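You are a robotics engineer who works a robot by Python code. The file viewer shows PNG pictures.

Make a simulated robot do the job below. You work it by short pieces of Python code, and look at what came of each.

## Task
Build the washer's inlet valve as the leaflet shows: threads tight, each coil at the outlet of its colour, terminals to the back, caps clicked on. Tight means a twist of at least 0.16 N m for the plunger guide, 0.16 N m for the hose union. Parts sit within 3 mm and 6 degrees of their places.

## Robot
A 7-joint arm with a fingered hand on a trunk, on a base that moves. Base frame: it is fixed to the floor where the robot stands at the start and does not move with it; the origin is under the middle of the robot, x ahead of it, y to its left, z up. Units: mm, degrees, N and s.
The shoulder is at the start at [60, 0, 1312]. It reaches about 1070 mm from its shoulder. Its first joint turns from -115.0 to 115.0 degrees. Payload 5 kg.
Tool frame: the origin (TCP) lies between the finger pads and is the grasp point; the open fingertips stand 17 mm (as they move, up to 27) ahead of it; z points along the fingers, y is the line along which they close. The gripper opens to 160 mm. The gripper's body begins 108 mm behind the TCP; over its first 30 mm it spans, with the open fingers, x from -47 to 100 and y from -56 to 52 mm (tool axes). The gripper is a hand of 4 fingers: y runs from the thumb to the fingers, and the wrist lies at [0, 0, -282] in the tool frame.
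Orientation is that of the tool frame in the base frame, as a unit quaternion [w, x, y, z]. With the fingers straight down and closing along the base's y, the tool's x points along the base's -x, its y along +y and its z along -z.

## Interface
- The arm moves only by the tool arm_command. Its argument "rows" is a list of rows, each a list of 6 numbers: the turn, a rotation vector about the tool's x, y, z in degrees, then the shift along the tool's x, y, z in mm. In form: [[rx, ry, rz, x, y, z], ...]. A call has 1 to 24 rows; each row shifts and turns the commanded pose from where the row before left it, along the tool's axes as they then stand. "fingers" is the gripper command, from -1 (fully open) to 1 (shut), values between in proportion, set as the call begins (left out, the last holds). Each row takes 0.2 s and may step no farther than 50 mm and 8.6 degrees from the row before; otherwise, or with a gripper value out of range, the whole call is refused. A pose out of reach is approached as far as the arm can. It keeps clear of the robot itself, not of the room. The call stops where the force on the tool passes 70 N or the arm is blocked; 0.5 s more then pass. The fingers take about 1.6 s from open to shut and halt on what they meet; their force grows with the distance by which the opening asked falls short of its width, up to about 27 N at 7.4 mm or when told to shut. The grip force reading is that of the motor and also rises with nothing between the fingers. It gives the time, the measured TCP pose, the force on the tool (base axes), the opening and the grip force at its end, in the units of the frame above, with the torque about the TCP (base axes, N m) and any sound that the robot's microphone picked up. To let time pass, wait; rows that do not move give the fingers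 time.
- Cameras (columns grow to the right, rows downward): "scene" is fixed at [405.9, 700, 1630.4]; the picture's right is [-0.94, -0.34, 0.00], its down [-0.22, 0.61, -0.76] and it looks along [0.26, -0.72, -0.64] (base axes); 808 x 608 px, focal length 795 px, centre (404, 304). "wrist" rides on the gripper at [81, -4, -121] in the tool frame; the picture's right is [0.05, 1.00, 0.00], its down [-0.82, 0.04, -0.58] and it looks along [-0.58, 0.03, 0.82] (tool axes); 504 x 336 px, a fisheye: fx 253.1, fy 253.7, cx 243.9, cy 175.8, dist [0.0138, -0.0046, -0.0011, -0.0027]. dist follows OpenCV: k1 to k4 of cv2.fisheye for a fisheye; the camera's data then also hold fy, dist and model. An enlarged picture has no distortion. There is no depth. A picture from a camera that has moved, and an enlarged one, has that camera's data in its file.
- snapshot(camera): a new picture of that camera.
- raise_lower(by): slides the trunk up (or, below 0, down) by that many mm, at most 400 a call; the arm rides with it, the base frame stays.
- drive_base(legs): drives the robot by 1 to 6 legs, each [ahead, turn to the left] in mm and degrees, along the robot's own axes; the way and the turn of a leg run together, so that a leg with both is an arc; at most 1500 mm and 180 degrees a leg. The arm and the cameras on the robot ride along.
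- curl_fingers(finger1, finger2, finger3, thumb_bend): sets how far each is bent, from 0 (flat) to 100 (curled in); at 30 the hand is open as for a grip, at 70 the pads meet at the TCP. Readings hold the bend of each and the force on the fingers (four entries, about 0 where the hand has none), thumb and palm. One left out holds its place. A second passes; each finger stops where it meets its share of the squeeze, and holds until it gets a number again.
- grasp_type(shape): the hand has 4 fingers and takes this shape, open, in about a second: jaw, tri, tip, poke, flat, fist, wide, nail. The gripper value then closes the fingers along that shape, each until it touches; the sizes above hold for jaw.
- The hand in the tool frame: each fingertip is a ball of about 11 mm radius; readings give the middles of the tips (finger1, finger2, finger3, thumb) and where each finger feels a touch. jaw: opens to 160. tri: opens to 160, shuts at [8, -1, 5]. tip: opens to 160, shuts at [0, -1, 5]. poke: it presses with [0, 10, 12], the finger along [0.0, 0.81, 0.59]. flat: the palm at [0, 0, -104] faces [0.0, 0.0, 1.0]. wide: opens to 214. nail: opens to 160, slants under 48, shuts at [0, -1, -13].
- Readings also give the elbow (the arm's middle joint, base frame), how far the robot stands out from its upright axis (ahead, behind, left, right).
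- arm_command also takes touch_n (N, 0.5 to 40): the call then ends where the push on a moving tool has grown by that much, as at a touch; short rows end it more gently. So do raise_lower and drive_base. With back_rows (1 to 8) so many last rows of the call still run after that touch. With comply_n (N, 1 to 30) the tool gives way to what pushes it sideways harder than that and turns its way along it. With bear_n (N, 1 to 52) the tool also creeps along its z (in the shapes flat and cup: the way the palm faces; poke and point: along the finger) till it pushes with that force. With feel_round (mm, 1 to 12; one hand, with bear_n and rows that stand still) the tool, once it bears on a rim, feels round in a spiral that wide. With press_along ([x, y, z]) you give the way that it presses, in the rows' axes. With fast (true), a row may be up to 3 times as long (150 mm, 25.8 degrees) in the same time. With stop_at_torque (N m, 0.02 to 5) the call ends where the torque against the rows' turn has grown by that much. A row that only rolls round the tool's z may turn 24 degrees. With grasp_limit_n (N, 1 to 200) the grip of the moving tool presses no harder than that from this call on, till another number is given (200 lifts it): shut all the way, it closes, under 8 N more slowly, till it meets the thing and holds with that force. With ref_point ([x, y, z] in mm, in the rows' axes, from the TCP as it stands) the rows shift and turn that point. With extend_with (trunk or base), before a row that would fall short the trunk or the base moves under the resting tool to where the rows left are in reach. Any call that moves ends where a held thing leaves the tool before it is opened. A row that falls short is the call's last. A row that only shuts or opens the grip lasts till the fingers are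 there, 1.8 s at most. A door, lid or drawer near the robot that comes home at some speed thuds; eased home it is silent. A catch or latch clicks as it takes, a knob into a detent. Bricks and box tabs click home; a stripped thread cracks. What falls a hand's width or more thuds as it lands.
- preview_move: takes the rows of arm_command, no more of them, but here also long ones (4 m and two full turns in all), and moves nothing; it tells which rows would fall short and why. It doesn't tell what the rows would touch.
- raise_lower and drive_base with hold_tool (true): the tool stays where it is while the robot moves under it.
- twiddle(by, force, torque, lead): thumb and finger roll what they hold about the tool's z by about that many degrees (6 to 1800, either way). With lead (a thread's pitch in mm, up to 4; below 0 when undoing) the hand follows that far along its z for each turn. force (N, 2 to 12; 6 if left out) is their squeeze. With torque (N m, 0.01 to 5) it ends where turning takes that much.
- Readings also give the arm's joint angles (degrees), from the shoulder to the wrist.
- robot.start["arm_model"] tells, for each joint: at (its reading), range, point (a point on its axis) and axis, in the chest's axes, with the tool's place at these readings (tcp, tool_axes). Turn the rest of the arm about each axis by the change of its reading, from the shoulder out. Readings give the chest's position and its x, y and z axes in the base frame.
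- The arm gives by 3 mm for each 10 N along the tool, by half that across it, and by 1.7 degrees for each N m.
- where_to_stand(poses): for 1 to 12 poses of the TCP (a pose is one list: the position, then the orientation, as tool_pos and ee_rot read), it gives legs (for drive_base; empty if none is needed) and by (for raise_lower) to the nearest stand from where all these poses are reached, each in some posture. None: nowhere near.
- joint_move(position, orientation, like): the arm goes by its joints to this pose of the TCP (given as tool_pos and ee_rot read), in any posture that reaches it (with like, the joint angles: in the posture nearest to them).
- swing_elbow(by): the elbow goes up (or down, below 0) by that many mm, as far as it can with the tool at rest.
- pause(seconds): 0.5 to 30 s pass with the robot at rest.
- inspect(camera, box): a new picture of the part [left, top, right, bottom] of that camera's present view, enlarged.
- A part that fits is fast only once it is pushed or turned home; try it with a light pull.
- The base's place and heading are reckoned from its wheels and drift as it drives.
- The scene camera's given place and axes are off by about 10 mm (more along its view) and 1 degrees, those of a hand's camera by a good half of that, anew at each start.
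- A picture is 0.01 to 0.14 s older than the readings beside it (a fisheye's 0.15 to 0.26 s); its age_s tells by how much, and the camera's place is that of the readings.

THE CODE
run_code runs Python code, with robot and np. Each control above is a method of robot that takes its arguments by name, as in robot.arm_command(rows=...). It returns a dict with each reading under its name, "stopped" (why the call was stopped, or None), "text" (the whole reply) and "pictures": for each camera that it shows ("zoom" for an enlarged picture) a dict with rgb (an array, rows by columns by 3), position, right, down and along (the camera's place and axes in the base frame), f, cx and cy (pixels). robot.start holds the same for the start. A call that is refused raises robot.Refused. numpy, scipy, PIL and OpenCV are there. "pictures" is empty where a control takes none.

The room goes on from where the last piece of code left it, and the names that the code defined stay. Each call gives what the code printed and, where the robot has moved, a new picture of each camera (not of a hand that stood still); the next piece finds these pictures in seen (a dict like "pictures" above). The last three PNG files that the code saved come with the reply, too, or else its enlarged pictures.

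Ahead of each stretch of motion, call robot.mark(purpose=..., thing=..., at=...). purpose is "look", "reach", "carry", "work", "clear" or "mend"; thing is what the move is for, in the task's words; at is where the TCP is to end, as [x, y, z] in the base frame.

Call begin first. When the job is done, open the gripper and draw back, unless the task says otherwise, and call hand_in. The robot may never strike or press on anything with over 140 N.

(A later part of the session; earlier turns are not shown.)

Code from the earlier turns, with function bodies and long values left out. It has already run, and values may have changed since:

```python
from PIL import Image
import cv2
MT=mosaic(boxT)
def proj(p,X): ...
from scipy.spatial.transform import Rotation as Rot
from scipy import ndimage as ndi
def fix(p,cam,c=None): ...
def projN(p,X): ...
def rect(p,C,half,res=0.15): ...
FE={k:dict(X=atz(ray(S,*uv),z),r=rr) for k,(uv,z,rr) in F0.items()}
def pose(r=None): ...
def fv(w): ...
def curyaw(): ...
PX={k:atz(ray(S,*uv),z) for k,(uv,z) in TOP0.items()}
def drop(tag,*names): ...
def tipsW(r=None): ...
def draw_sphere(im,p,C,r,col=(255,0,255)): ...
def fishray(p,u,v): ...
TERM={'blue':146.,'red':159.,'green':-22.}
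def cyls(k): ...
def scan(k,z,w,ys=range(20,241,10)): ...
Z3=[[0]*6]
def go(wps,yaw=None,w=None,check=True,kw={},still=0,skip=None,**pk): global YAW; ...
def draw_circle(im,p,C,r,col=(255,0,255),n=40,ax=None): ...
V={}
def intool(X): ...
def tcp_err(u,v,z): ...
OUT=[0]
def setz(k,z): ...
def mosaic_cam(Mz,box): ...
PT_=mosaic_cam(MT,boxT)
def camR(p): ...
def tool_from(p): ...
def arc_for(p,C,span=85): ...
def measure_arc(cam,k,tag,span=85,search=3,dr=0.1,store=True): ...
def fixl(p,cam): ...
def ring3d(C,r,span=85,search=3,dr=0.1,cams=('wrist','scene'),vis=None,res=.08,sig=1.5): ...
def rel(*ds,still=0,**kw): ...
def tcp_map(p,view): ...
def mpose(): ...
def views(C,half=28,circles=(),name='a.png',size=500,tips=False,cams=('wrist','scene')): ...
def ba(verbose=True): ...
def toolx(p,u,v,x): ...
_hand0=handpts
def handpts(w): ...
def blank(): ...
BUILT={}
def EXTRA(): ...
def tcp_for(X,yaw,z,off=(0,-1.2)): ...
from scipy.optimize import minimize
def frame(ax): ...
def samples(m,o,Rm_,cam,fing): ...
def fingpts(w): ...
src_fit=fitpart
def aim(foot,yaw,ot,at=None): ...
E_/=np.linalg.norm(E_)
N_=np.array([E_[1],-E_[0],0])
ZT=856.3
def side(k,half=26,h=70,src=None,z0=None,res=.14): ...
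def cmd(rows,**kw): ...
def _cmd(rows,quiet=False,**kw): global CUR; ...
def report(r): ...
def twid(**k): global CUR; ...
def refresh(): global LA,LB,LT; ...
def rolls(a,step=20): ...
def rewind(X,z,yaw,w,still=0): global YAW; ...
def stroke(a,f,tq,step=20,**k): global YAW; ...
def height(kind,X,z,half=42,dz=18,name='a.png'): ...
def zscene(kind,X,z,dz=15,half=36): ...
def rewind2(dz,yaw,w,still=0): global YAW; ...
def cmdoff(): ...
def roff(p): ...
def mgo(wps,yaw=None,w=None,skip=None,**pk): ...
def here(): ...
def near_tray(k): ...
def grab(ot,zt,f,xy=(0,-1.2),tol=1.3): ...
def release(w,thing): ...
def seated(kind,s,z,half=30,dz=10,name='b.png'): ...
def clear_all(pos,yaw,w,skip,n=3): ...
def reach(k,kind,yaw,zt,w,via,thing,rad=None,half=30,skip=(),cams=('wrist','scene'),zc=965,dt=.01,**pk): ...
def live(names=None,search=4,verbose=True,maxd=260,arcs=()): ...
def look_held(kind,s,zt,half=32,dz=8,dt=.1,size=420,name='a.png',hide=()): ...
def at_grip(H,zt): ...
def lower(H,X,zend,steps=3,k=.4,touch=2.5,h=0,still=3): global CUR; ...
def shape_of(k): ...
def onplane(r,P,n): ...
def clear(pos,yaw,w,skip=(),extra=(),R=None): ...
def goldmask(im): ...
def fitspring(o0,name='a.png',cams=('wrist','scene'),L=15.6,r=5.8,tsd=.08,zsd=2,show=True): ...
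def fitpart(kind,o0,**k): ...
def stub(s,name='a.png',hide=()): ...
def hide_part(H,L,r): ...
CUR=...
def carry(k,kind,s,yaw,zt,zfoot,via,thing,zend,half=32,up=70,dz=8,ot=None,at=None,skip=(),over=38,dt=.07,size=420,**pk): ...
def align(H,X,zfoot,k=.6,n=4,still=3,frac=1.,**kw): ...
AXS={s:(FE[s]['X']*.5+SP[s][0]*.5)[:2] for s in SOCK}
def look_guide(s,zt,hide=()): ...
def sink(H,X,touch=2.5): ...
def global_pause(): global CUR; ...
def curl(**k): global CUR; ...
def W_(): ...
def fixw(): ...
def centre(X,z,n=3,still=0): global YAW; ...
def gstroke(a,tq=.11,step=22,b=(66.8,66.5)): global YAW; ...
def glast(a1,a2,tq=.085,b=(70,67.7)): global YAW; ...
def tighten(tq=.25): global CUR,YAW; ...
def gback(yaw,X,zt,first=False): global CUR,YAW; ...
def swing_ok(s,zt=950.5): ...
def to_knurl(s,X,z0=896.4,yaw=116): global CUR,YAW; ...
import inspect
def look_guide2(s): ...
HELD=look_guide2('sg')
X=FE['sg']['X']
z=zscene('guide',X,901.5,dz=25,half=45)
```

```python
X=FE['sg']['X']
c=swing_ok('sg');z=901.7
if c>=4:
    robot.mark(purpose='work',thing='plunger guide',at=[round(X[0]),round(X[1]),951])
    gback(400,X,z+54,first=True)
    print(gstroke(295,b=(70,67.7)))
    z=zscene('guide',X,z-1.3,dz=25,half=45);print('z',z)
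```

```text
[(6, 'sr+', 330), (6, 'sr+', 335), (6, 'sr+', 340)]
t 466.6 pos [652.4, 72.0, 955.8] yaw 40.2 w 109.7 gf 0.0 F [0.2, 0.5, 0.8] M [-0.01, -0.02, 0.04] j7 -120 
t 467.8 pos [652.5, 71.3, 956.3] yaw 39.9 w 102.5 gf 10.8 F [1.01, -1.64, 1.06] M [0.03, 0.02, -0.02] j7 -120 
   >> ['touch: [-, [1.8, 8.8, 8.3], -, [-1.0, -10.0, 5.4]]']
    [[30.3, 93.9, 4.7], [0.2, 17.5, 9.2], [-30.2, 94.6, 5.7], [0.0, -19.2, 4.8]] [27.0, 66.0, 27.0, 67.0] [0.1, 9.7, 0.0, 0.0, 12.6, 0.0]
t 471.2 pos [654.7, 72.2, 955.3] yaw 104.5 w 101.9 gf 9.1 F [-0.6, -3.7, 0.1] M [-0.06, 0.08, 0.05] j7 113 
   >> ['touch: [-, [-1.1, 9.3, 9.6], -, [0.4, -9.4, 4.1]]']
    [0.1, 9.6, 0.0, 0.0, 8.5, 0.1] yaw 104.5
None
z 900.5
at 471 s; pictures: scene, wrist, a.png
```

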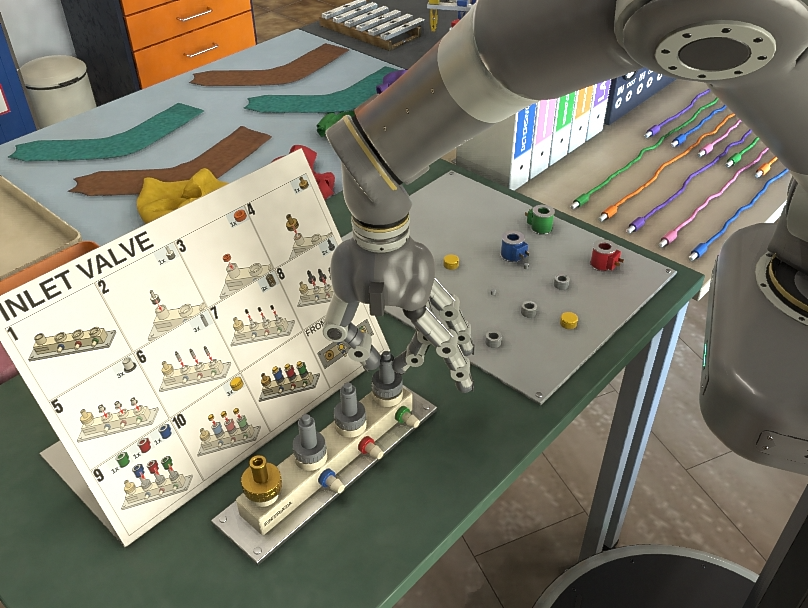

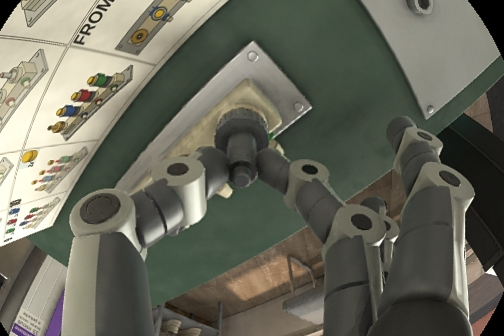

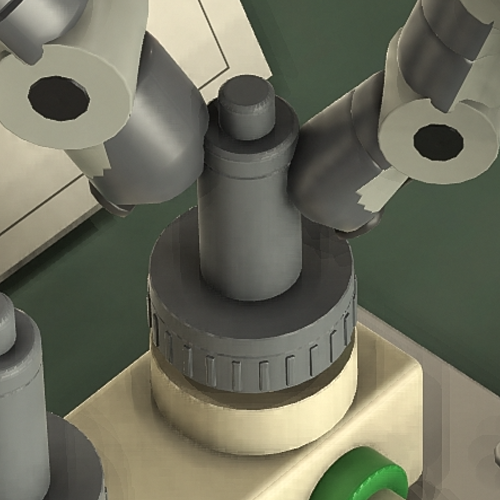

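```python
for i in range(2):
    gback(400,X,z+54)
    st=gstroke(295,b=(70,67.7))
    z=zscene('guide',X,z-1.3,dz=25,half=45);print('z',z,st)
    if st: break
```

```text
t 475.5 pos [652.8, 71.7, 956.0] yaw 41.0 w 110.3 gf 0.0 F [-0.4, 0.3, 0.5] M [0.0, 0.03, -0.01] j7 -121 
t 476.7 pos [653.3, 71.9, 956.3] yaw 40.6 w 102.3 gf 11.4 F [0.24, -0.44, 1.21] M [0.04, 0.04, 0.01] j7 -120 
   >> ['touch: [-, [-0.1, 8.7, 7.7], -, [0.8, -9.5, 4.3]]']
    [[30.3, 93.9, 4.7], [0.6, 15.6, 8.2], [-30.2, 94.6, 5.7], [0.2, -19.2, 4.3]] [27.0, 66.0, 27.0, 68.0] [0.1, 10.8, 0.0, 0.0, 12.8, 0.1]
t 480.0 pos [654.0, 71.8, 955.4] yaw 105.3 w 102.9 gf 9.1 F [-1.0, -4.9, 0.1] M [-0.05, 0.03, 0.03] j7 112 
   >> ['touch: [-, [-0.8, 9.3, 6.8], -, [0.7, -9.1, 4.3]]']
    [0.0, 9.9, 0.0, 0.1, 7.9, 0.1] yaw 105.3
z 898.95 None
t 484.6 pos [652.9, 71.2, 954.5] yaw 40.4 w 110.0 gf 0.0 F [-0.1, -0.1, 0.0] M [0.03, 0.04, -0.02] j7 -119 
t 485.9 pos [652.9, 71.4, 954.4] yaw 40.5 w 102.6 gf 11.1 F [0.32, 0.18, 0.78] M [0.07, 0.05, 0.05] j7 -119 
   >> ['touch: [-, [-0.9, 9.2, 8.0], -, [0.9, -9.9, 4.0]]']
    [[30.3, 93.9, 4.7], [0.1, 16.5, 7.8], [-30.2, 94.6, 5.7], [0.4, -19.2, 3.7]] [27.0, 66.0, 27.0, 66.0] [0.0, 10.7, 0.1, 0.0, 11.2, 0.1]
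t 489.2 pos [654.2, 71.2, 952.8] yaw 105.1 w 101.9 gf 9.8 F [-0.3, -2.4, -0.2] M [-0.03, 0.12, 0.03] j7 112 
   >> ['touch: [-, [0.3, 8.5, 8.1], -, [1.2, -8.6, 3.1]]']
    [0.0, 10.4, 0.0, 0.0, 9.4, 0.1] yaw 105.1
z 897.55 None
at 489 s; pictures: scene, wrist, a.png
```

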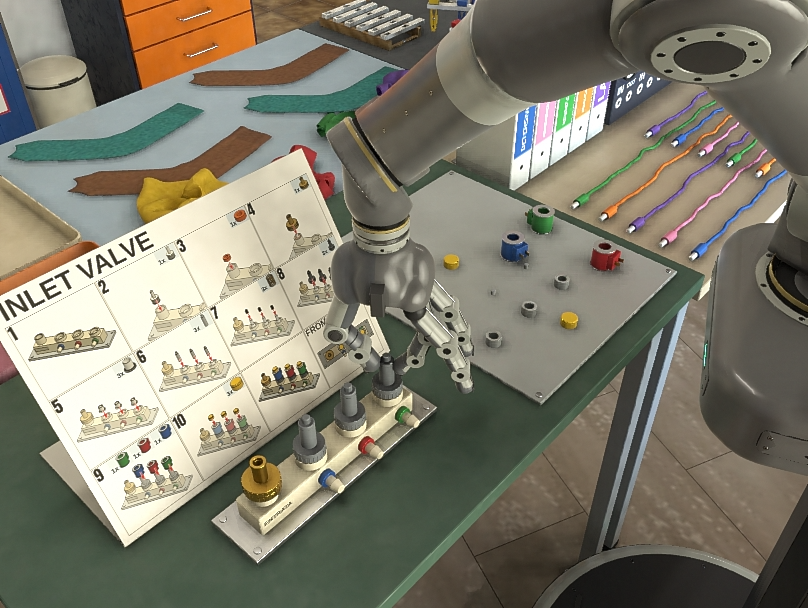

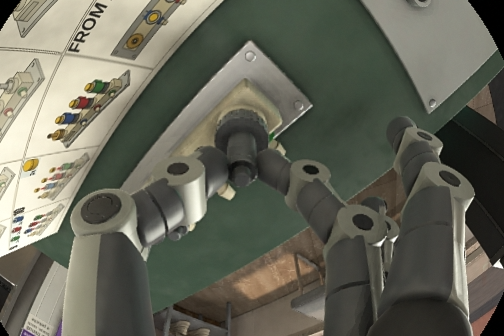

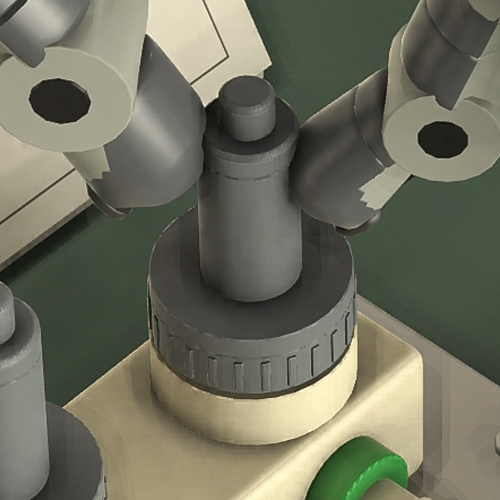

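```python
gback(362,X,z+54)
st=glast(175,78)
z=zscene('guide',X,z-1.3,dz=25,half=45);print('z',z,st)
```

```text
t 493.2 pos [652.5, 72.5, 952.5] yaw 2.5 w 109.7 gf 0.0 F [0.3, -1.5, 0.5] M [-0.02, 0.01, 0.01] j7 -88 
t 494.4 pos [652.6, 72.2, 952.2] yaw 2.3 w 103.3 gf 11.1 F [0.04, -0.13, 0.45] M [0.08, 0.01, 0.0] j7 -88 
   >> ['touch: [-, [1.4, 8.3, 8.2], -, [0.0, -10.6, 3.7]]']
    [[30.3, 93.9, 4.7], [-0.5, 16.2, 8.3], [-30.2, 94.6, 5.7], [-0.1, -20.3, 4.2]] [27.0, 67.0, 27.0, 66.0] [0.0, 10.5, 0.1, 0.1, 11.3, 0.0]
t 498.5 pos [653.3, 73.1, 952.0] yaw 141.2 w 101.8 gf 9.6 F [-1.6, -1.0, -0.9] M [-0.07, 0.02, 0.07] j7 84 STOP stopped in row 17: the torque grew by the amount asked; the commanded pose is now the measured one
   >> ['touch: [-, [-0.2, 9.7, 7.6], -, [0.9, -7.7, 2.7]]']
    [0.0, 10.1, 0.1, 0.1, 9.7, 0.0] yaw 141.2
z 896.85 stopped in row 17: the torque grew by the amount asked; the commanded pose is now the measured one
at 499 s; pictures: scene, wrist, a.png
```

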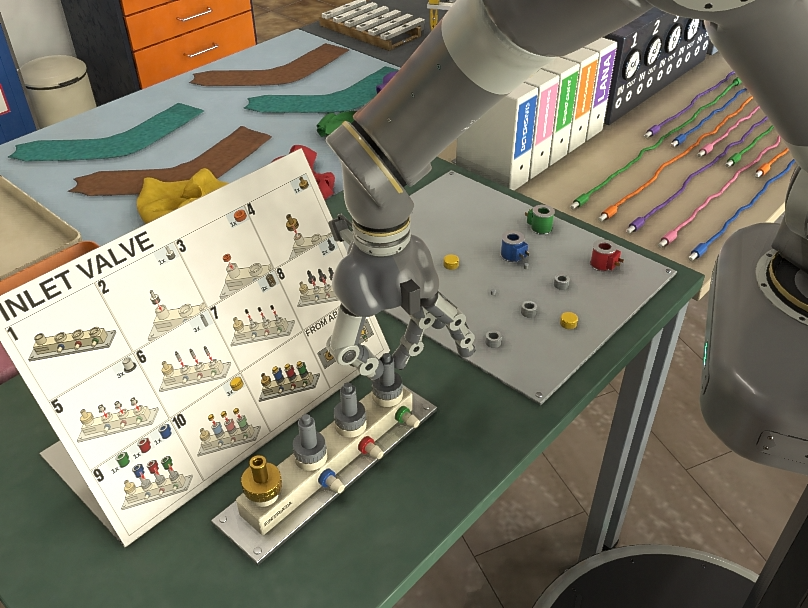

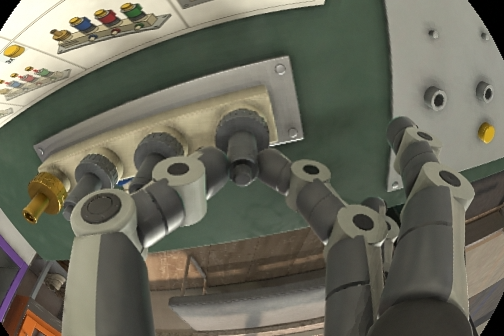

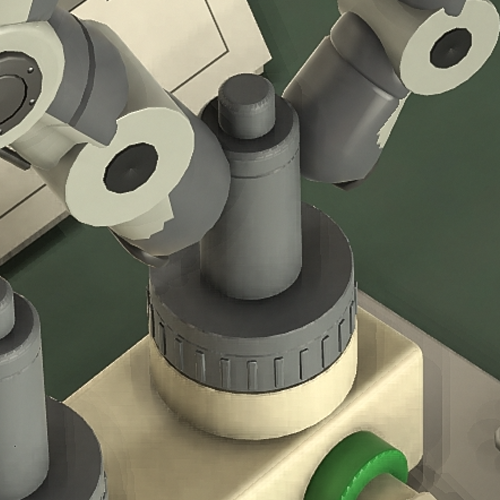

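```python
H_=to_knurl('sg',X,896.5)
```

```text
t 500.9 pos [653.4, 73.5, 951.6] yaw 116.1 w 110.2 gf 0.0 F [-0.3, -0.3, -0.5] M [0.01, 0.02, -0.03] j7 104 
clearance (12, 'sr+', 4) of 6
t 502.8 pos [654.5, 72.5, 917.8] yaw 116.1 w 50.7 gf 0.0 F [0.13, -0.05, 0.77] M [0.01, -0.01, 0.01] j7 101 
live nothing seen tcp [653.4  74.6 917. ] minus reading [-1.1  2.1 -0.8] minus aim [ 0.6 -0.4  0.2]
guide foot [653.02  73.87 895.95] lean deg [-0.1  0.5] | in tool [ 0.4  0.7 21.1] axis [-0.004 -0.005 -1.   ] score 2.96 [385, 400]
at grip [0.4 0.6 6.1] [(116, 13, 'sr+'), (100, 23, 'sr+'), (85, 32, 'sr+')] [-1.3  0.1  0.3]
at 503 s; pictures: scene, wrist, a.png
```

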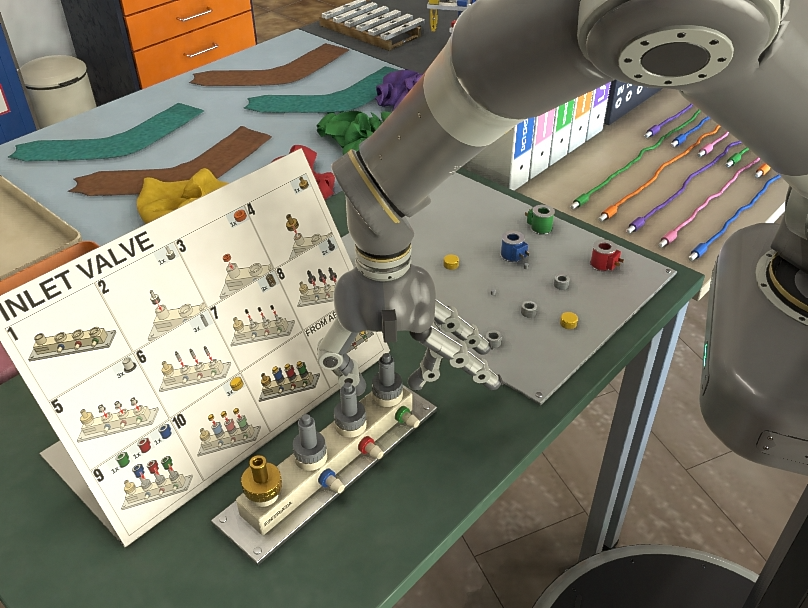

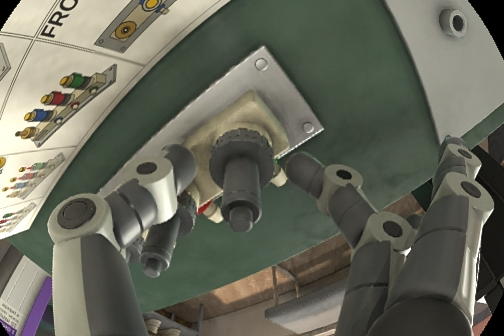

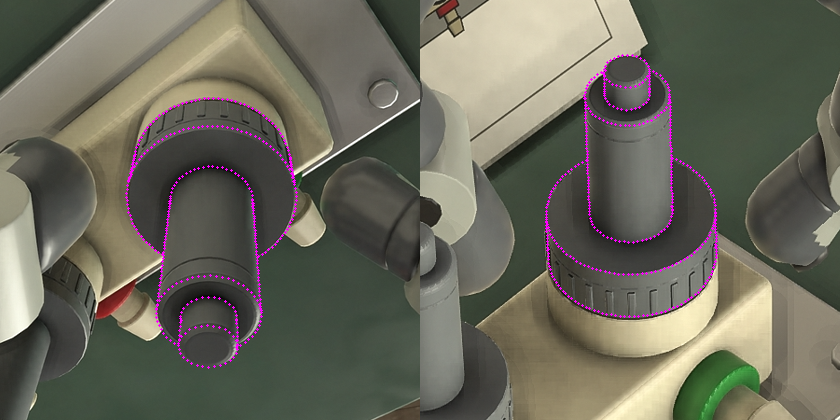

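```python
cmd(Z3,fingers=1,grasp_limit_n=21);print(CUR['finger forces'],CUR['moment'])
cmd([[0,0,2.2,0,0,0]]*19,stop_at_torque=.23);m=[CUR['moment'][2]];print(CUR['finger forces'])
CUR=robot.pause(seconds=.5);report(CUR);m.append(CUR['moment'][2]);YAW=curyaw();print('twist',m)
print(zscene('guide',X,896.3,dz=25,half=45))
```

```text
t 504.5 pos [652.9, 72.4, 915.9] yaw 116.0 w 31.5 gf 20.6 F [-0.33, -0.48, -0.01] M [-0.03, 0.03, -0.07] j7 101 
   >> ['touch: [-, [1.0, 18.0, 6.2], -, [-1.0, -18.0, 3.8]]']
[0.1, 19.5, 0.0, 0.0, 18.6, 0.0] [-0.03, 0.03, -0.07]
t 507.9 pos [653.0, 72.5, 915.8] yaw 102.5 w 31.0 gf 21.2 F [-0.2, 0.1, 0.1] M [-0.01, 0.03, 0.16] j7 112 STOP stopped in row 7: the torque grew by the amount asked; the commanded pose is now the measured one
   >> ['touch: [-, [-0.7, 18.6, 5.0], -, [0.0, -18.1, 4.2]]']
[0.0, 19.3, 0.0, 0.0, 19.3, 0.0]
t 508.4 pos [653.0, 72.5, 915.8] yaw 102.5 w 31.0 gf 21.3 F [-0.1, -0.54, 0.04] M [0.0, 0.05, 0.19] j7 112 
   >> ['touch: [-, [0.1, 17.8, 6.5], -, [0.0, -17.3, 4.0]]']
twist [0.16, 0.19]
895.85
at 508 s; pictures: scene, wrist, a.png
```

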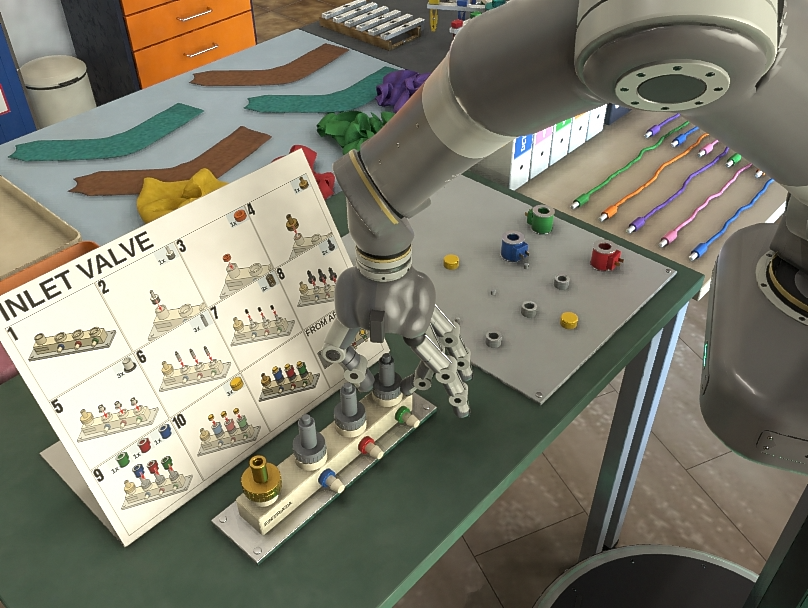

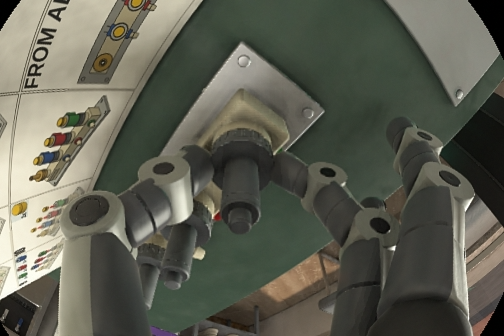

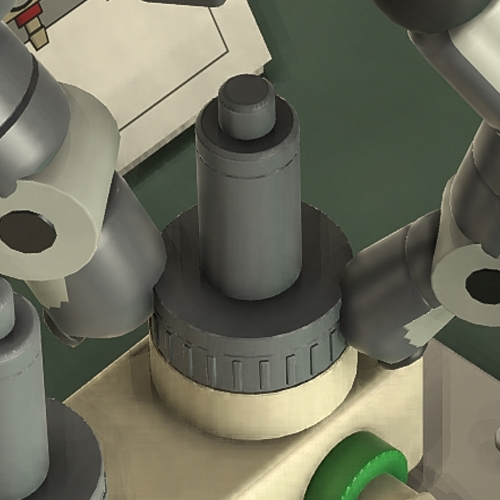

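```python
cmd([[0,0,2.2,0,0,0]]*4+Z3,stop_at_torque=.13);m=[CUR['moment'][2]];print(CUR['finger forces'])
CUR=robot.pause(seconds=.5);report(CUR);m.append(CUR['moment'][2]);YAW=curyaw();print('twist',m)
print([l for l in CUR['text'].split('\n') if 'ound' in l])
```

```text
t 510.3 pos [653.2, 72.4, 916.0] yaw 94.3 w 31.0 gf 20.7 F [0.6, 0.2, -0.6] M [-0.02, 0.02, 0.33] j7 119 
   >> ['touch: [-, [0.5, 17.6, 5.7], -, [-0.2, -18.0, 4.3]]']
[0.1, 19.5, 0.0, 0.0, 19.6, 0.0]
t 510.8 pos [653.2, 72.4, 916.0] yaw 94.3 w 31.0 gf 21.5 F [-0.2, 0.15, -0.02] M [-0.02, 0.05, 0.3] j7 119 
   >> ['touch: [-, [0.0, 17.8, 6.1], -, [0.4, -18.3, 3.9]]']
twist [0.33, 0.3]
[]
at 511 s; pictures: scene, wrist
```

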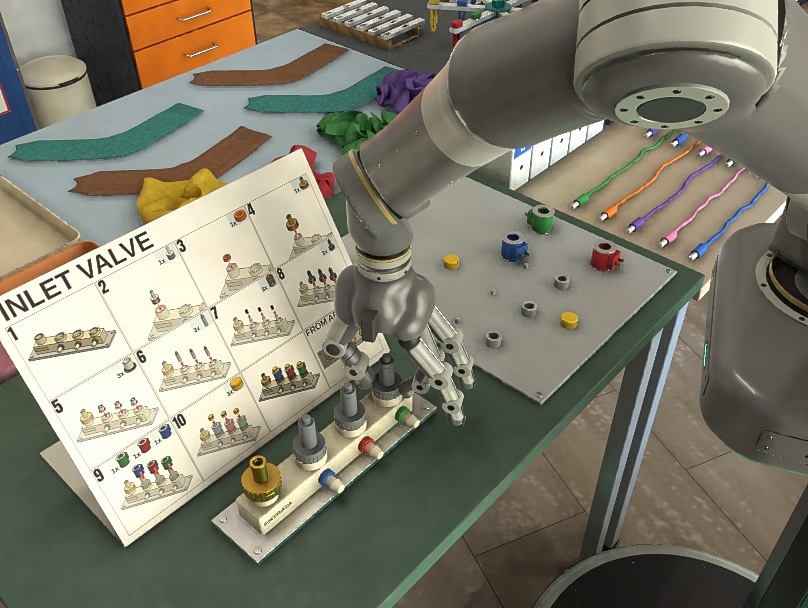

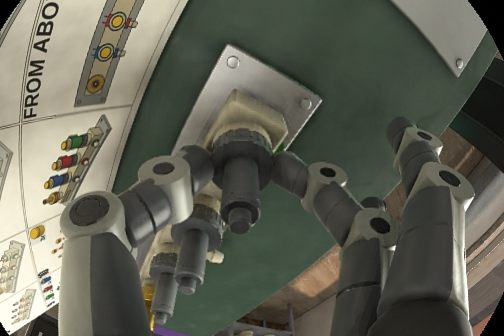

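```python
print(CUR['text'][:1500])
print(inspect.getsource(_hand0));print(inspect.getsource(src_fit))
print(type(MT),type(PT_), PT_.keys() if isinstance(PT_,dict) else None)
ims=[]
for k in('blue','red','green'):
    uv=proj(PT_,np.r_[PX[k][:2],ZT+18]);print(k,uv)
    a=PT_['rgb'][int(uv[1])-140:int(uv[1])+140,int(uv[0])-140:int(uv[0])+140];ims.append(cv2.resize(a,(480,480),interpolation=cv2.INTER_CUBIC))
Image.fromarray(np.hstack(ims)).save('a.png')
z_=robot.inspect(camera='scene',box=[90,400,290,550]);Image.fromarray(z_['pictures']['zoom']['rgb']).save('b.png')
z_=robot.inspect(camera='wrist',box=[0,0,160,250]);Image.fromarray(z_['pictures']['zoom']['rgb']).save('c.png')
```

```text
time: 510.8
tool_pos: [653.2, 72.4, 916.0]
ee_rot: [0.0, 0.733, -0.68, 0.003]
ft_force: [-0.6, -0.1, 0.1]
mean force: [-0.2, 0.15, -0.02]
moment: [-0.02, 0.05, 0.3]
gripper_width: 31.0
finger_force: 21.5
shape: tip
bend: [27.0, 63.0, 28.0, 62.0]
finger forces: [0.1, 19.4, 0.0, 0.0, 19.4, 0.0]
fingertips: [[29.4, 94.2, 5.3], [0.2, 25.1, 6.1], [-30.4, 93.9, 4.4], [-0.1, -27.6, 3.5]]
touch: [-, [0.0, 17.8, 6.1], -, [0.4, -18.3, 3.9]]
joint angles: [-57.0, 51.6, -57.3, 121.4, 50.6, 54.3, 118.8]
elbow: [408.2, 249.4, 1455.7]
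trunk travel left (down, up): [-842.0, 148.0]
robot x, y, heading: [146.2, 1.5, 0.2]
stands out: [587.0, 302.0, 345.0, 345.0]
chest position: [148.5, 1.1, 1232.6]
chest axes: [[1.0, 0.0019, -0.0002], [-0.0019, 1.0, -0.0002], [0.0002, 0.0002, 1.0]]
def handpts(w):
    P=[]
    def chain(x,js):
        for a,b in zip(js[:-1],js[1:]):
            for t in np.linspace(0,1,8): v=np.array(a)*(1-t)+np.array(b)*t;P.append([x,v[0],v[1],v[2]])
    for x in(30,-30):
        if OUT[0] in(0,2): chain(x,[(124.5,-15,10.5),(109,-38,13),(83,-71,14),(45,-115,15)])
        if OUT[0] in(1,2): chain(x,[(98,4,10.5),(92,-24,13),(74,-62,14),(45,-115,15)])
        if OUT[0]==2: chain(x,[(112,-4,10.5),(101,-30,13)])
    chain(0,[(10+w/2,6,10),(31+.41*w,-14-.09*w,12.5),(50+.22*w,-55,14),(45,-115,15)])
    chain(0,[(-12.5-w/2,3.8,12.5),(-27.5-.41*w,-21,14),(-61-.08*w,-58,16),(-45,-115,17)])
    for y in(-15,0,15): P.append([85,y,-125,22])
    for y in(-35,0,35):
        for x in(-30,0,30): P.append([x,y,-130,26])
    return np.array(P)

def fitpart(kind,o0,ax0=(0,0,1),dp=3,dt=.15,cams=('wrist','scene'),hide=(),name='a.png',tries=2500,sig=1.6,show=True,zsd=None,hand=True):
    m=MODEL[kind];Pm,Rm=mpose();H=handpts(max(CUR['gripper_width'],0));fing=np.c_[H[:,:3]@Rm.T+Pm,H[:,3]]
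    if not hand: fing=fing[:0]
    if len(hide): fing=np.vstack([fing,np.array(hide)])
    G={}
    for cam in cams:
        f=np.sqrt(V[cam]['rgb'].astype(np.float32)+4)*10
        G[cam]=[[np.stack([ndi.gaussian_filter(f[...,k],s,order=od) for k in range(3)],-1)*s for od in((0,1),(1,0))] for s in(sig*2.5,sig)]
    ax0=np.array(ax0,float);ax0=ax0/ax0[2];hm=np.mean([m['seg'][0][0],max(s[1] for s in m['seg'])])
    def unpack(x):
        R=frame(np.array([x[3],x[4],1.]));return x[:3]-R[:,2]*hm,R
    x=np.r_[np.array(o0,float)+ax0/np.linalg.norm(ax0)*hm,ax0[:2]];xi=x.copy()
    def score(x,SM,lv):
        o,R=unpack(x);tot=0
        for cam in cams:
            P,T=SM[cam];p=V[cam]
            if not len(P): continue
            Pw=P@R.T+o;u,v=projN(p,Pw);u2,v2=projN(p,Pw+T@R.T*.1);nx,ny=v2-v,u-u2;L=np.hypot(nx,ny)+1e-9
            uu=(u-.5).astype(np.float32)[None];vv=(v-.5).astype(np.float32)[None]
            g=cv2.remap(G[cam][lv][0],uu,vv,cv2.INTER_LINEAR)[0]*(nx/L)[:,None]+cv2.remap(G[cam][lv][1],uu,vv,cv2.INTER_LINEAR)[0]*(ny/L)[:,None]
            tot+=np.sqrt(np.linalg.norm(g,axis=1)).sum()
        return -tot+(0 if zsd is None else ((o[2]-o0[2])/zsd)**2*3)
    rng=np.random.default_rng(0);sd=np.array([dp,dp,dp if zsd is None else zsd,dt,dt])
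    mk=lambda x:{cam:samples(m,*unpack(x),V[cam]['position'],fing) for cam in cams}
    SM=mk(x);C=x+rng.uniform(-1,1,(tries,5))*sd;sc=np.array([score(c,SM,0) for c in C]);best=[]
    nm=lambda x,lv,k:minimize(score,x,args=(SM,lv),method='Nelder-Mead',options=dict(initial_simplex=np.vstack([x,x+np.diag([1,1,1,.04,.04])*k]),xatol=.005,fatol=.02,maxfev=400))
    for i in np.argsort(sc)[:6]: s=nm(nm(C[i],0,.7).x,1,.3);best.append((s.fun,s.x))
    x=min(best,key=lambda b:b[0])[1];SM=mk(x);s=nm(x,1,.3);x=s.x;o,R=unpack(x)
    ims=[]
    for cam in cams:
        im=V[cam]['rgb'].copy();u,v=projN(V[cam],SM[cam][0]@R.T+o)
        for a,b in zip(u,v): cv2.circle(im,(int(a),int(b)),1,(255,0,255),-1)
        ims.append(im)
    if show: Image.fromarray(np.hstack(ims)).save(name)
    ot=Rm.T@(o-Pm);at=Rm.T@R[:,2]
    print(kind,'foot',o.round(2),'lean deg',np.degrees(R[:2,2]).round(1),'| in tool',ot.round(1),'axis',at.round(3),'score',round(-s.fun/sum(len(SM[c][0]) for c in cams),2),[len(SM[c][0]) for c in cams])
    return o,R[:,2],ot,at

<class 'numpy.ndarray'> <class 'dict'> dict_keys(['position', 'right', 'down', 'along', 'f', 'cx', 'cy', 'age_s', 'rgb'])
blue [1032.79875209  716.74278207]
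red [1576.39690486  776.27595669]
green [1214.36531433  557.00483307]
at 511 s; pictures: a.png, b.png, c.png
```

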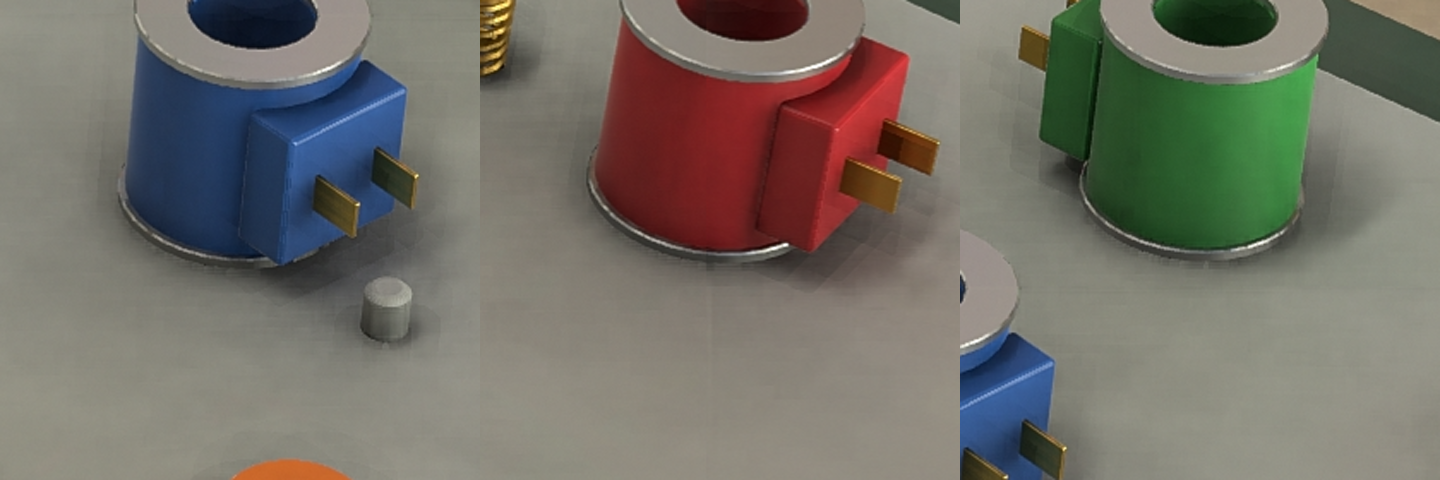

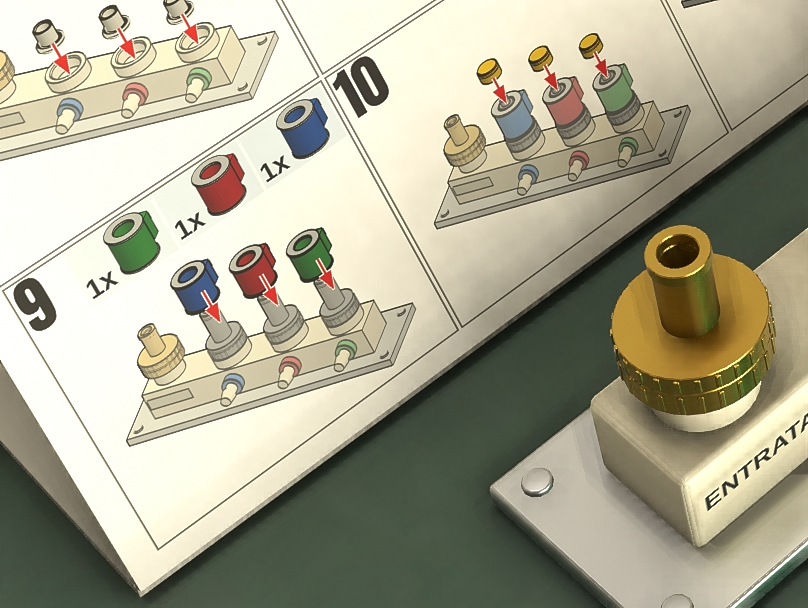

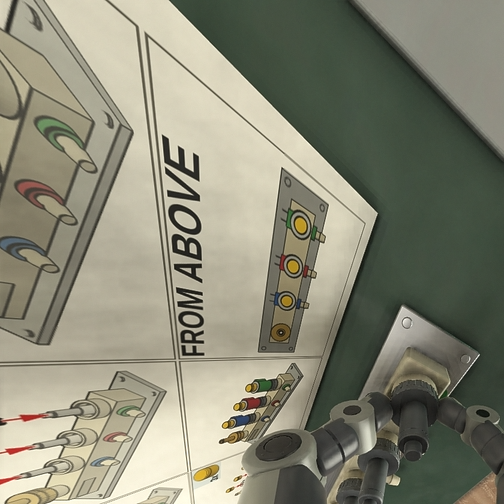

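```python
CP=dict(hw=11.,ro=22.5,z0=4.,z1=30.,py=6.,pr=31.,pz0=16.,pz1=22.,rf=18.2,rb=17.5,H=36.,ri=9.9)
def coil_samples(o,R,cam,fing,c_=None):
    q=c_ or CP;c=R.T@(cam-o);P=[];T=[];Wt=[]
    def circ(z,r):
        n=int(2*np.pi*r/1.0);a=np.linspace(0,2*np.pi,n,endpoint=False)
        P.append(np.c_[r*np.cos(a),r*np.sin(a),z+0*a]);T.append(np.c_[-np.sin(a),np.cos(a),0*a]);Wt.append(np.ones(n))
    def seg(a,b,w=1.5,n=None):
        a=np.array(a,float);b=np.array(b,float);n=n or 12;t=(np.arange(n)+.5)/n
        P.append(a+(b-a)*t[:,None]);T.append(np.tile((b-a)/np.linalg.norm(b-a),(n,1)));Wt.append(np.full(n,w))
    circ(.2,q['rf']);circ(q['H']-.2,q['rf']);circ(q['H'],q['ri'])
    a0=np.arctan2(c[1],c[0]);da=np.arccos(min(q['rb']/np.hypot(*c[:2]),1))
    for a in(a0-da,a0+da): seg([q['rb']*np.cos(a),q['rb']*np.sin(a),2],[q['rb']*np.cos(a),q['rb']*np.sin(a),q['H']-2],1,30)
    xi=np.sqrt(q['rb']**2-q['hw']**2);ro,hw=q['ro'],q['hw']
    for z in(q['z0'],q['z1']):
        seg([ro,-hw,z],[ro,hw,z],n=22)
        for s in(-1,1): seg([xi,s*hw,z],[ro,s*hw,z],n=8)
    for s in(-1,1):
        seg([ro,s*hw,q['z0']],[ro,s*hw,q['z1']],n=24)
        for z in(q['pz0'],q['pz1']): seg([ro,s*q['py'],z],[q['pr'],s*q['py'],z],n=9)
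        seg([q['pr'],s*q['py'],q['pz0']],[q['pr'],s*q['py'],q['pz1']],n=6)
    return np.vstack(P),np.vstack(T),np.concatenate(Wt),c
def coil_vis(P,c,o,R,fing,q=None):
    q=q or CP;D=c-P;D/=np.linalg.norm(D,axis=1)[:,None]
    t=np.r_[np.arange(.8,10,.5),np.arange(10,70,1.5)];Q=P[:,None]+D[:,None]*t[None,:,None];rr=np.hypot(Q[...,0],Q[...,1])
    vis=~((rr<q['rb']-.2)&(Q[...,2]>.3)&(Q[...,2]<q['H']-.3)).any(1)
    vis&=~((rr<q['rf']-.3)&(Q[...,2]>q['H']-1.6)&(Q[...,2]<q['H']-.3)).any(1)
    vis&=~((Q[...,0]>0)&(Q[...,0]<q['ro']-.2)&(abs(Q[...,1])<q['hw']-.2)&(Q[...,2]>q['z0']+.2)&(Q[...,2]<q['z1']-.2)).any(1)
    Pw=P@R.T+o;Dw=D@R.T
    for f in fing:
        v=f[:3]-Pw;al=np.maximum((v*Dw).sum(1),0);vis&=np.linalg.norm(v-Dw*al[:,None],axis=1)>f[3]
    return vis
def grads(rgb,sigs):
    f=np.sqrt(rgb.astype(np.float32)+4)*10
    return [[np.stack([ndi.gaussian_filter(f[...,k],s,order=od) for k in range(3)],-1)*s for od in((0,1),(1,0))] for s in sigs]
def escore(p,G,Pw,Tw,W):
    u,v=projN(p,Pw);u2,v2=projN(p,Pw+Tw*.1);nx,ny=v2-v,u-u2;L=np.hypot(nx,ny)+1e-9
    uu=(u-.5).astype(np.float32)[None];vv=(v-.5).astype(np.float32)[None]
    g=cv2.remap(G[0],uu,vv,cv2.INTER_LINEAR)[0]*(nx/L)[:,None]+cv2.remap(G[1],uu,vv,cv2.INTER_LINEAR)[0]*(ny/L)[:,None]
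    return (np.sqrt(np.linalg.norm(g,axis=1))*W).sum()
def crop(p,C,half,size):
    uv=proj(p,C);D=np.linalg.norm(C-p['position']);h=half*p['f']/D;s=size/(2*h)
    M=np.array([[s,0,size/2-s*(uv[0]-.5)-.5],[0,s,size/2-s*(uv[1]-.5)-.5]]);q=dict(p)
    q['rgb']=cv2.warpAffine(p['rgb'],M,(size,size),flags=cv2.INTER_CUBIC);q['f']=p['f']*s;q['cx']=(p['cx']-uv[0])*s+size/2;q['cy']=(p['cy']-uv[1])*s+size/2;return q
Rz=lambda a:Rot.from_euler('z',a,degrees=True).as_matrix()
PTf=fix(PT_,'scene') if np.linalg.norm(fix(PT_,'scene')['position']-PT_['position'])>0 else PT_
CR={k:crop(PTf,np.r_[PX[k][:2],ZT+18],40,500) for k in TERM}
ims=[]
for k in TERM:
    o=np.r_[PX[k][:2],ZT];R=Rz(TERM[k]);P,T,W,c=coil_samples(o,R,CR[k]['position'],[]);vis=coil_vis(P,c,o,R,[])
    im=CR[k]['rgb'].copy();u,v=projN(CR[k],P[vis]@R.T+o)
    for a,b in zip(u,v): cv2.circle(im,(int(a),int(b)),1,(255,0,255),-1)
    ims.append(im)
Image.fromarray(np.hstack(ims)).save('a.png');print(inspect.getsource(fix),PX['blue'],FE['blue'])
```

```text
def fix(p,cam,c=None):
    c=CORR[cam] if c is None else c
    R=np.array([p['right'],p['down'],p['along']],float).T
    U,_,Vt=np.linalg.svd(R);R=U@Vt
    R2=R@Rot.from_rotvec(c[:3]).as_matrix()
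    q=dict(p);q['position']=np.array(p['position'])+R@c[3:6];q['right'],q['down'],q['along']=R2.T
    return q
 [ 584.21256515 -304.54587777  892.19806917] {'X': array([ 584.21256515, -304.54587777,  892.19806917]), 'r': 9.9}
at 511 s; pictures: a.png
```

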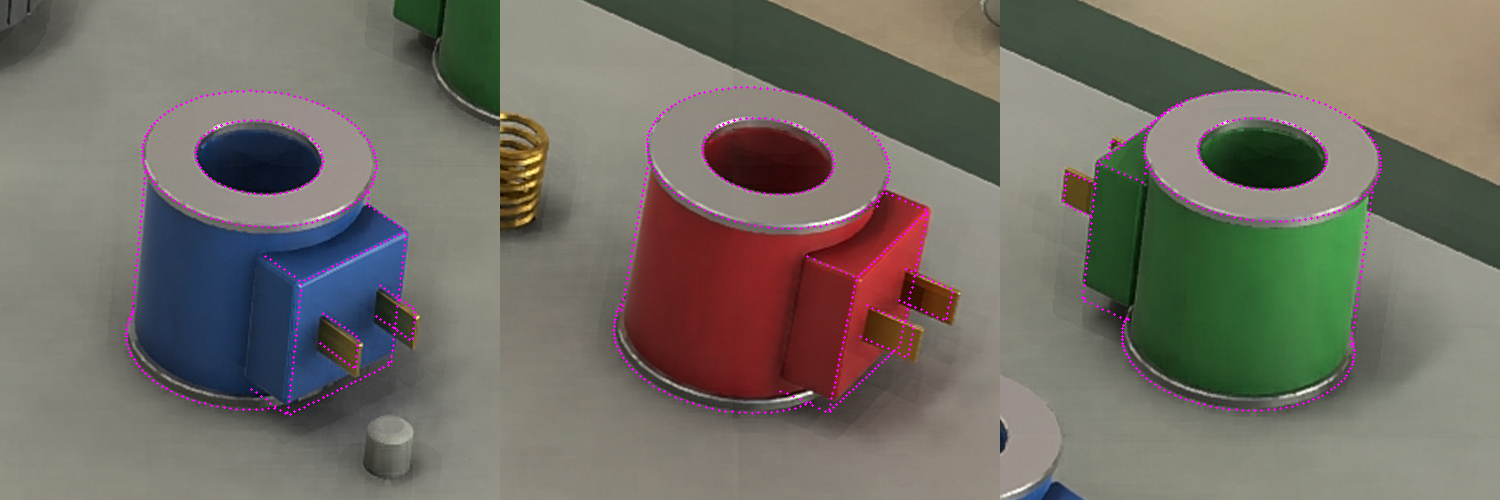

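```python
GG={k:grads(CR[k]['rgb'],(3,1.3)) for k in CR}
keys=['hw','ro','z0','z1','py','pr','pz0','pz1','rf','rb','H','ri']
CP.update(z0=6,pz0=15,pz1=21.2,rb=17.1,rf=17.9)
x=np.r_[[CP[k] for k in keys],np.concatenate([np.r_[PX[k][:2],TERM[k]] for k in CR])]
def unp(x): return dict(zip(keys,x[:12])),{k:(np.r_[x[12+3*i:14+3*i],ZT],Rz(x[14+3*i])) for i,k in enumerate(CR)}
def mkvis(x):
    q,ps=unp(x);out={}
    for k,(o,R) in ps.items():
        P,T,W,c=coil_s(o,R,CR[k]['position'],q);out[k]=coil_vis(P,c,o,R,[],q)
    return out
src=inspect.getsource(coil_samples).replace("n=int(2*np.pi*r/1.0)","n=110 if r>14 else 60");exec(src)
coil_s=lambda o,R,cam,q:coil_samples(o,R,cam,[],q)
def sc_(x,VIS,lv):
    q,ps=unp(x);t=0
    for k,(o,R) in ps.items():
        P,T,W,c=coil_s(o,R,CR[k]['position'],q);v=VIS[k];t+=escore(CR[k],GG[k][lv],P[v]@R.T+o,T[v]@R.T,W[v])
    return -t
for lv,rng_ in((0,1.2),(1,.6),(1,.4),(1,.25)):
    VIS=mkvis(x)
    for i in list(range(12,21))+list(range(12)):
        ds=np.linspace(-rng_,rng_,13)*(3 if i>=12 and (i-12)%3==2 else 1);s=[]
        for d in ds:
            y=x.copy();y[i]+=d;s.append(sc_(y,VIS,lv))
        x[i]+=ds[np.argmin(s)]
q,ps=unp(x);print({k:round(v,2) for k,v in q.items()},x[12:].round(1).reshape(3,3))
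ims=[]
for k,(o,R) in ps.items():
    P,T,W,c=coil_s(o,R,CR[k]['position'],q);vis=coil_vis(P,c,o,R,[],q)
    im=CR[k]['rgb'].copy();u,v=projN(CR[k],P[vis]@R.T+o)
    for a,b in zip(u,v): cv2.circle(im,(int(a),int(b)),1,(255,0,255),-1)
    ims.append(im)
Image.fromarray(np.hstack(ims)).save('a.png')
A=np.array([FE[k]['X'][:2] for k in('sg','sr','sb','inlet')]);d=np.linalg.svd(A-A.mean(0))[2][0];print(np.degrees(np.arctan2(d[1],d[0]))%180,E_,N_)
```

```text
{'hw': np.float64(11.6), 'ro': np.float64(22.67), 'z0': np.float64(6.39), 'z1': np.float64(29.86), 'py': np.float64(6.0), 'pr': np.float64(32.01), 'pz0': np.float64(15.17), 'pz1': np.float64(21.15), 'rf': np.float64(18.0), 'rb': np.float64(16.96), 'H': np.float64(35.8), 'ri': np.float64(9.7)} [[ 584.3 -304.7  144.4]
 [ 445.4 -327.3  159.4]
 [ 554.7 -393.   -24. ]]
67.48764658529585 [ 3.84560103e-01  9.23099921e-01 -2.50999019e-04] [ 0.92309992 -0.3845601   0.        ]
at 511 s; pictures: a.png
```

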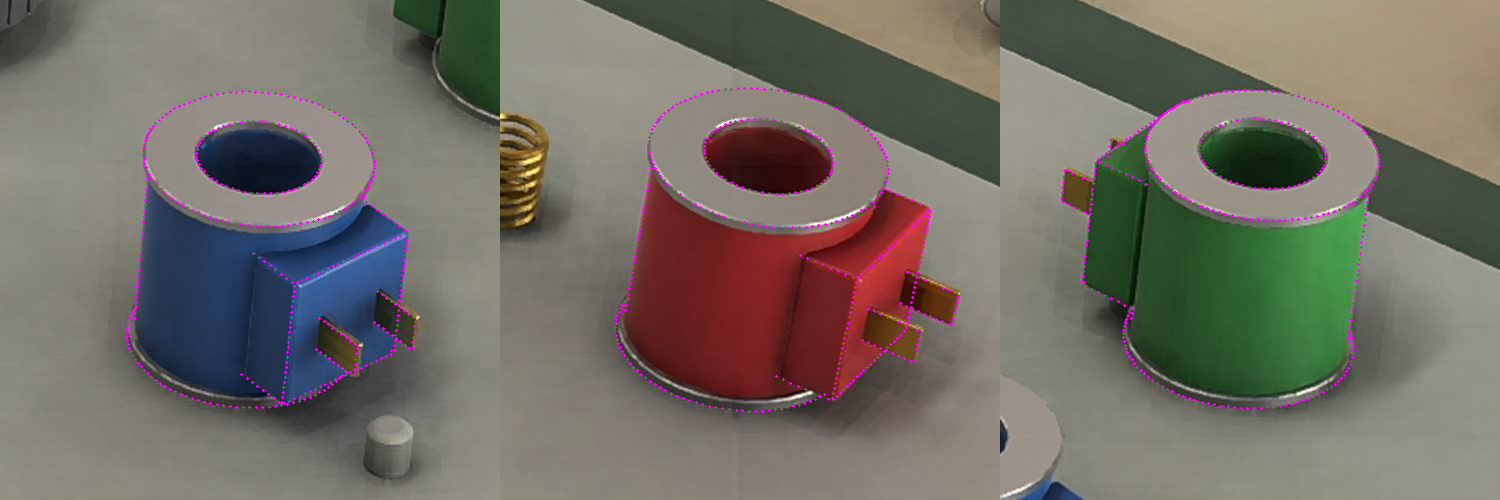

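```python
CP.update(hw=11.8,ro=22.8,z0=6.2,z1=29.9,py=6,pr=32,pz0=15,pz1=21.1,rf=17.9,rb=17,H=35.9,ri=9.7)
TERM.update(blue=144.4,red=159.4,green=-24.)
BACK=-22.55
def fitcoil(o0,spin,ax0=(0,0,1),dp=2,dt=.08,ds=5,zsd=None,cams=('wrist','scene'),tries=1500,name='a.png'):
    Pm,Rm=mpose();H=fingpts(max(CUR['gripper_width'],0));fing=np.c_[H[:,:3]@Rm.T+Pm,H[:,3]]
    G={c:grads(V[c]['rgb'],(4,1.5)) for c in cams};ax0=np.array(ax0,float);ax0=ax0/ax0[2];hm=22
    def unpack(x):
        a=np.array([x[3],x[4],1.]);a/=np.linalg.norm(a);v=np.cross([0,0,1.],a);s=np.linalg.norm(v)
        R=Rot.from_rotvec(v/max(s,1e-12)*np.arcsin(s)).as_matrix()@Rz(x[5]);return x[:3]-a*hm,R
    x=np.r_[np.array(o0,float)+ax0/np.linalg.norm(ax0)*hm,ax0[:2],spin]
    def mk(x):
        o,R=unpack(x);S={}
        for c in cams:
            P,T,W,cc=coil_samples(o,R,V[c]['position'],fing);v=coil_vis(P,cc,o,R,fing);n=340
            S[c]=(P[v],T[v],W[v],(np.arange(len(P))<n)[v])
        return S
    def score(x,S,lv):
        o,R=unpack(x);R0=R@Rz(S['spin']-x[5]);t=0
        for c in cams:
            P,T,W,rd=S[c];t+=escore(V[c],G[c][lv],np.where(rd[:,None],P@R0.T,P@R.T)+o,np.where(rd[:,None],T@R0.T,T@R.T),W)
        return -t+(0 if zsd is None else ((o[2]-o0[2])/zsd)**2*3)+(0 if dt>.02 else (x[3]**2+x[4]**2)/dt**2*3)
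    def mk2(x): S=mk(x);S['spin']=x[5];return S
    rng=np.random.default_rng(0);sd=np.array([dp,dp,dp if zsd is None else zsd,dt,dt,ds]);S=mk2(x)
    C=x+rng.uniform(-1,1,(tries,6))*sd;sc=np.array([score(c,S,0) for c in C]);best=[]
    nm=lambda x,lv,k:minimize(score,x,args=(S,lv),method='Nelder-Mead',options=dict(initial_simplex=np.vstack([x,x+np.diag([1,1,1,.04,.04,3])*k]),xatol=.005,fatol=.02,maxfev=500))
    for i in np.argsort(sc)[:6]: s=nm(nm(C[i],0,.7).x,1,.3);best.append((s.fun,s.x))
    x=min(best,key=lambda b:b[0])[1];S=mk2(x);s=nm(x,1,.3);x=s.x;o,R=unpack(x);S=mk2(x);ims=[]
    for c in cams:
        im=V[c]['rgb'].copy();u,v=projN(V[c],S[c][0]@R.T+o)
        for a,b in zip(u,v): cv2.circle(im,(int(a),int(b)),1,(255,0,255),-1)
        ims.append(im)
    Image.fromarray(np.hstack(ims)).save(name);ot=Rm.T@(o-Pm);at=Rm.T@R[:,2]
    print('coil foot',o.round(2),'lean deg',np.degrees(R[:2,2]).round(1),'terminals',round(x[5],1),'| in tool',ot.round(1),'axis',at.round(3),'score',round(-s.fun/sum(S[c][2].sum() for c in cams),2))
    return o,R[:,2],ot,at,x[5],Rm.T@R
BUILT['sg']=[(18.7,14.3),(9.2,51),(5,58)]
keepB={k:list(v) for k,v in BUILT.items()}
COILB=[(18.7,14.3),(18,50.3),(5,58)]
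for s,done in(('sb',()),('sr',('sb',)),('sg',('sb','sr'))):
    for d in done: BUILT[d]=COILB
    for zt in(31,34):
        OUT[0]=2;Xs=FE[s]['X']
        print(s,zt,' '.join('%d:%d%s'%((y,)+clear(np.r_[Xs[:2],917.3+zt],y,44,(),[e for e in EXTRA() if not e[0].startswith(s)])) for y in range(118,160,4)))
BUILT.update({k:list(v) for k,v in keepB.items()})
for k,ys in(('blue',range(280,325,5)),('red',range(295,340,5)),('green',range(115,160,5))): scan(k,ZT+33,52,ys)
blank()
```

```text
sb 31 118:21sr+ 122:18sr+ 126:15sr+ 130:10sg+ 134:3sg+ 138:-3sg+ 142:-8sg+ 146:-8sg+ 150:-1sg+ 154:0sr+ 158:-1sr+
sb 34 118:22sr+ 122:19sr+ 126:16sr+ 130:10sg+ 134:3sg+ 138:-3sg+ 142:-6sg+ 146:-5sg+ 150:0sg+ 154:1sr+ 158:1sr+
sr 31 118:11sb+ 122:9sb+ 126:6sb+ 130:4sb+ 134:1sb+ 138:-1sb+ 142:-2sb+ 146:-4sb+ 150:-5sb+ 154:-5sb+ 158:-5sb+
sr 34 118:12sb+ 122:9sb+ 126:7sb+ 130:4sb+ 134:2sb+ 138:0sb+ 142:-1sb+ 146:-3sb+ 150:-4sb+ 154:-4sb+ 158:-4sb+
sg 31 118:11sr+ 122:9sr+ 126:6sr+ 130:4sr+ 134:1sr+ 138:-1sr+ 142:-2sr+ 146:-4sr+ 150:-5sr+ 154:-5sr+ 158:-5sr+
sg 34 118:12sr+ 122:9sr+ 126:7sr+ 130:5sr+ 134:2sr+ 138:0sr+ 142:-1sr+ 146:-2sr+ 150:-3sr+ 154:-4sr+ 158:-4sr+
blue 280:6capA 285:6capA 290:6capA 295:6capA 300:9capA 305:12capA 310:7capA 315:6capA 320:6capA
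red 295:-4blue 300:-3blue 305:2blue 310:5hplA 315:6hplA 320:9hplA 325:14hplA 330:10hplA 335:7hplA
green 115:39blue 120:35blue 125:32blue 130:28blue 135:25blue 140:23blue 145:20blue 150:19blue 155:17blue
at 511 s; pictures: n.png
```

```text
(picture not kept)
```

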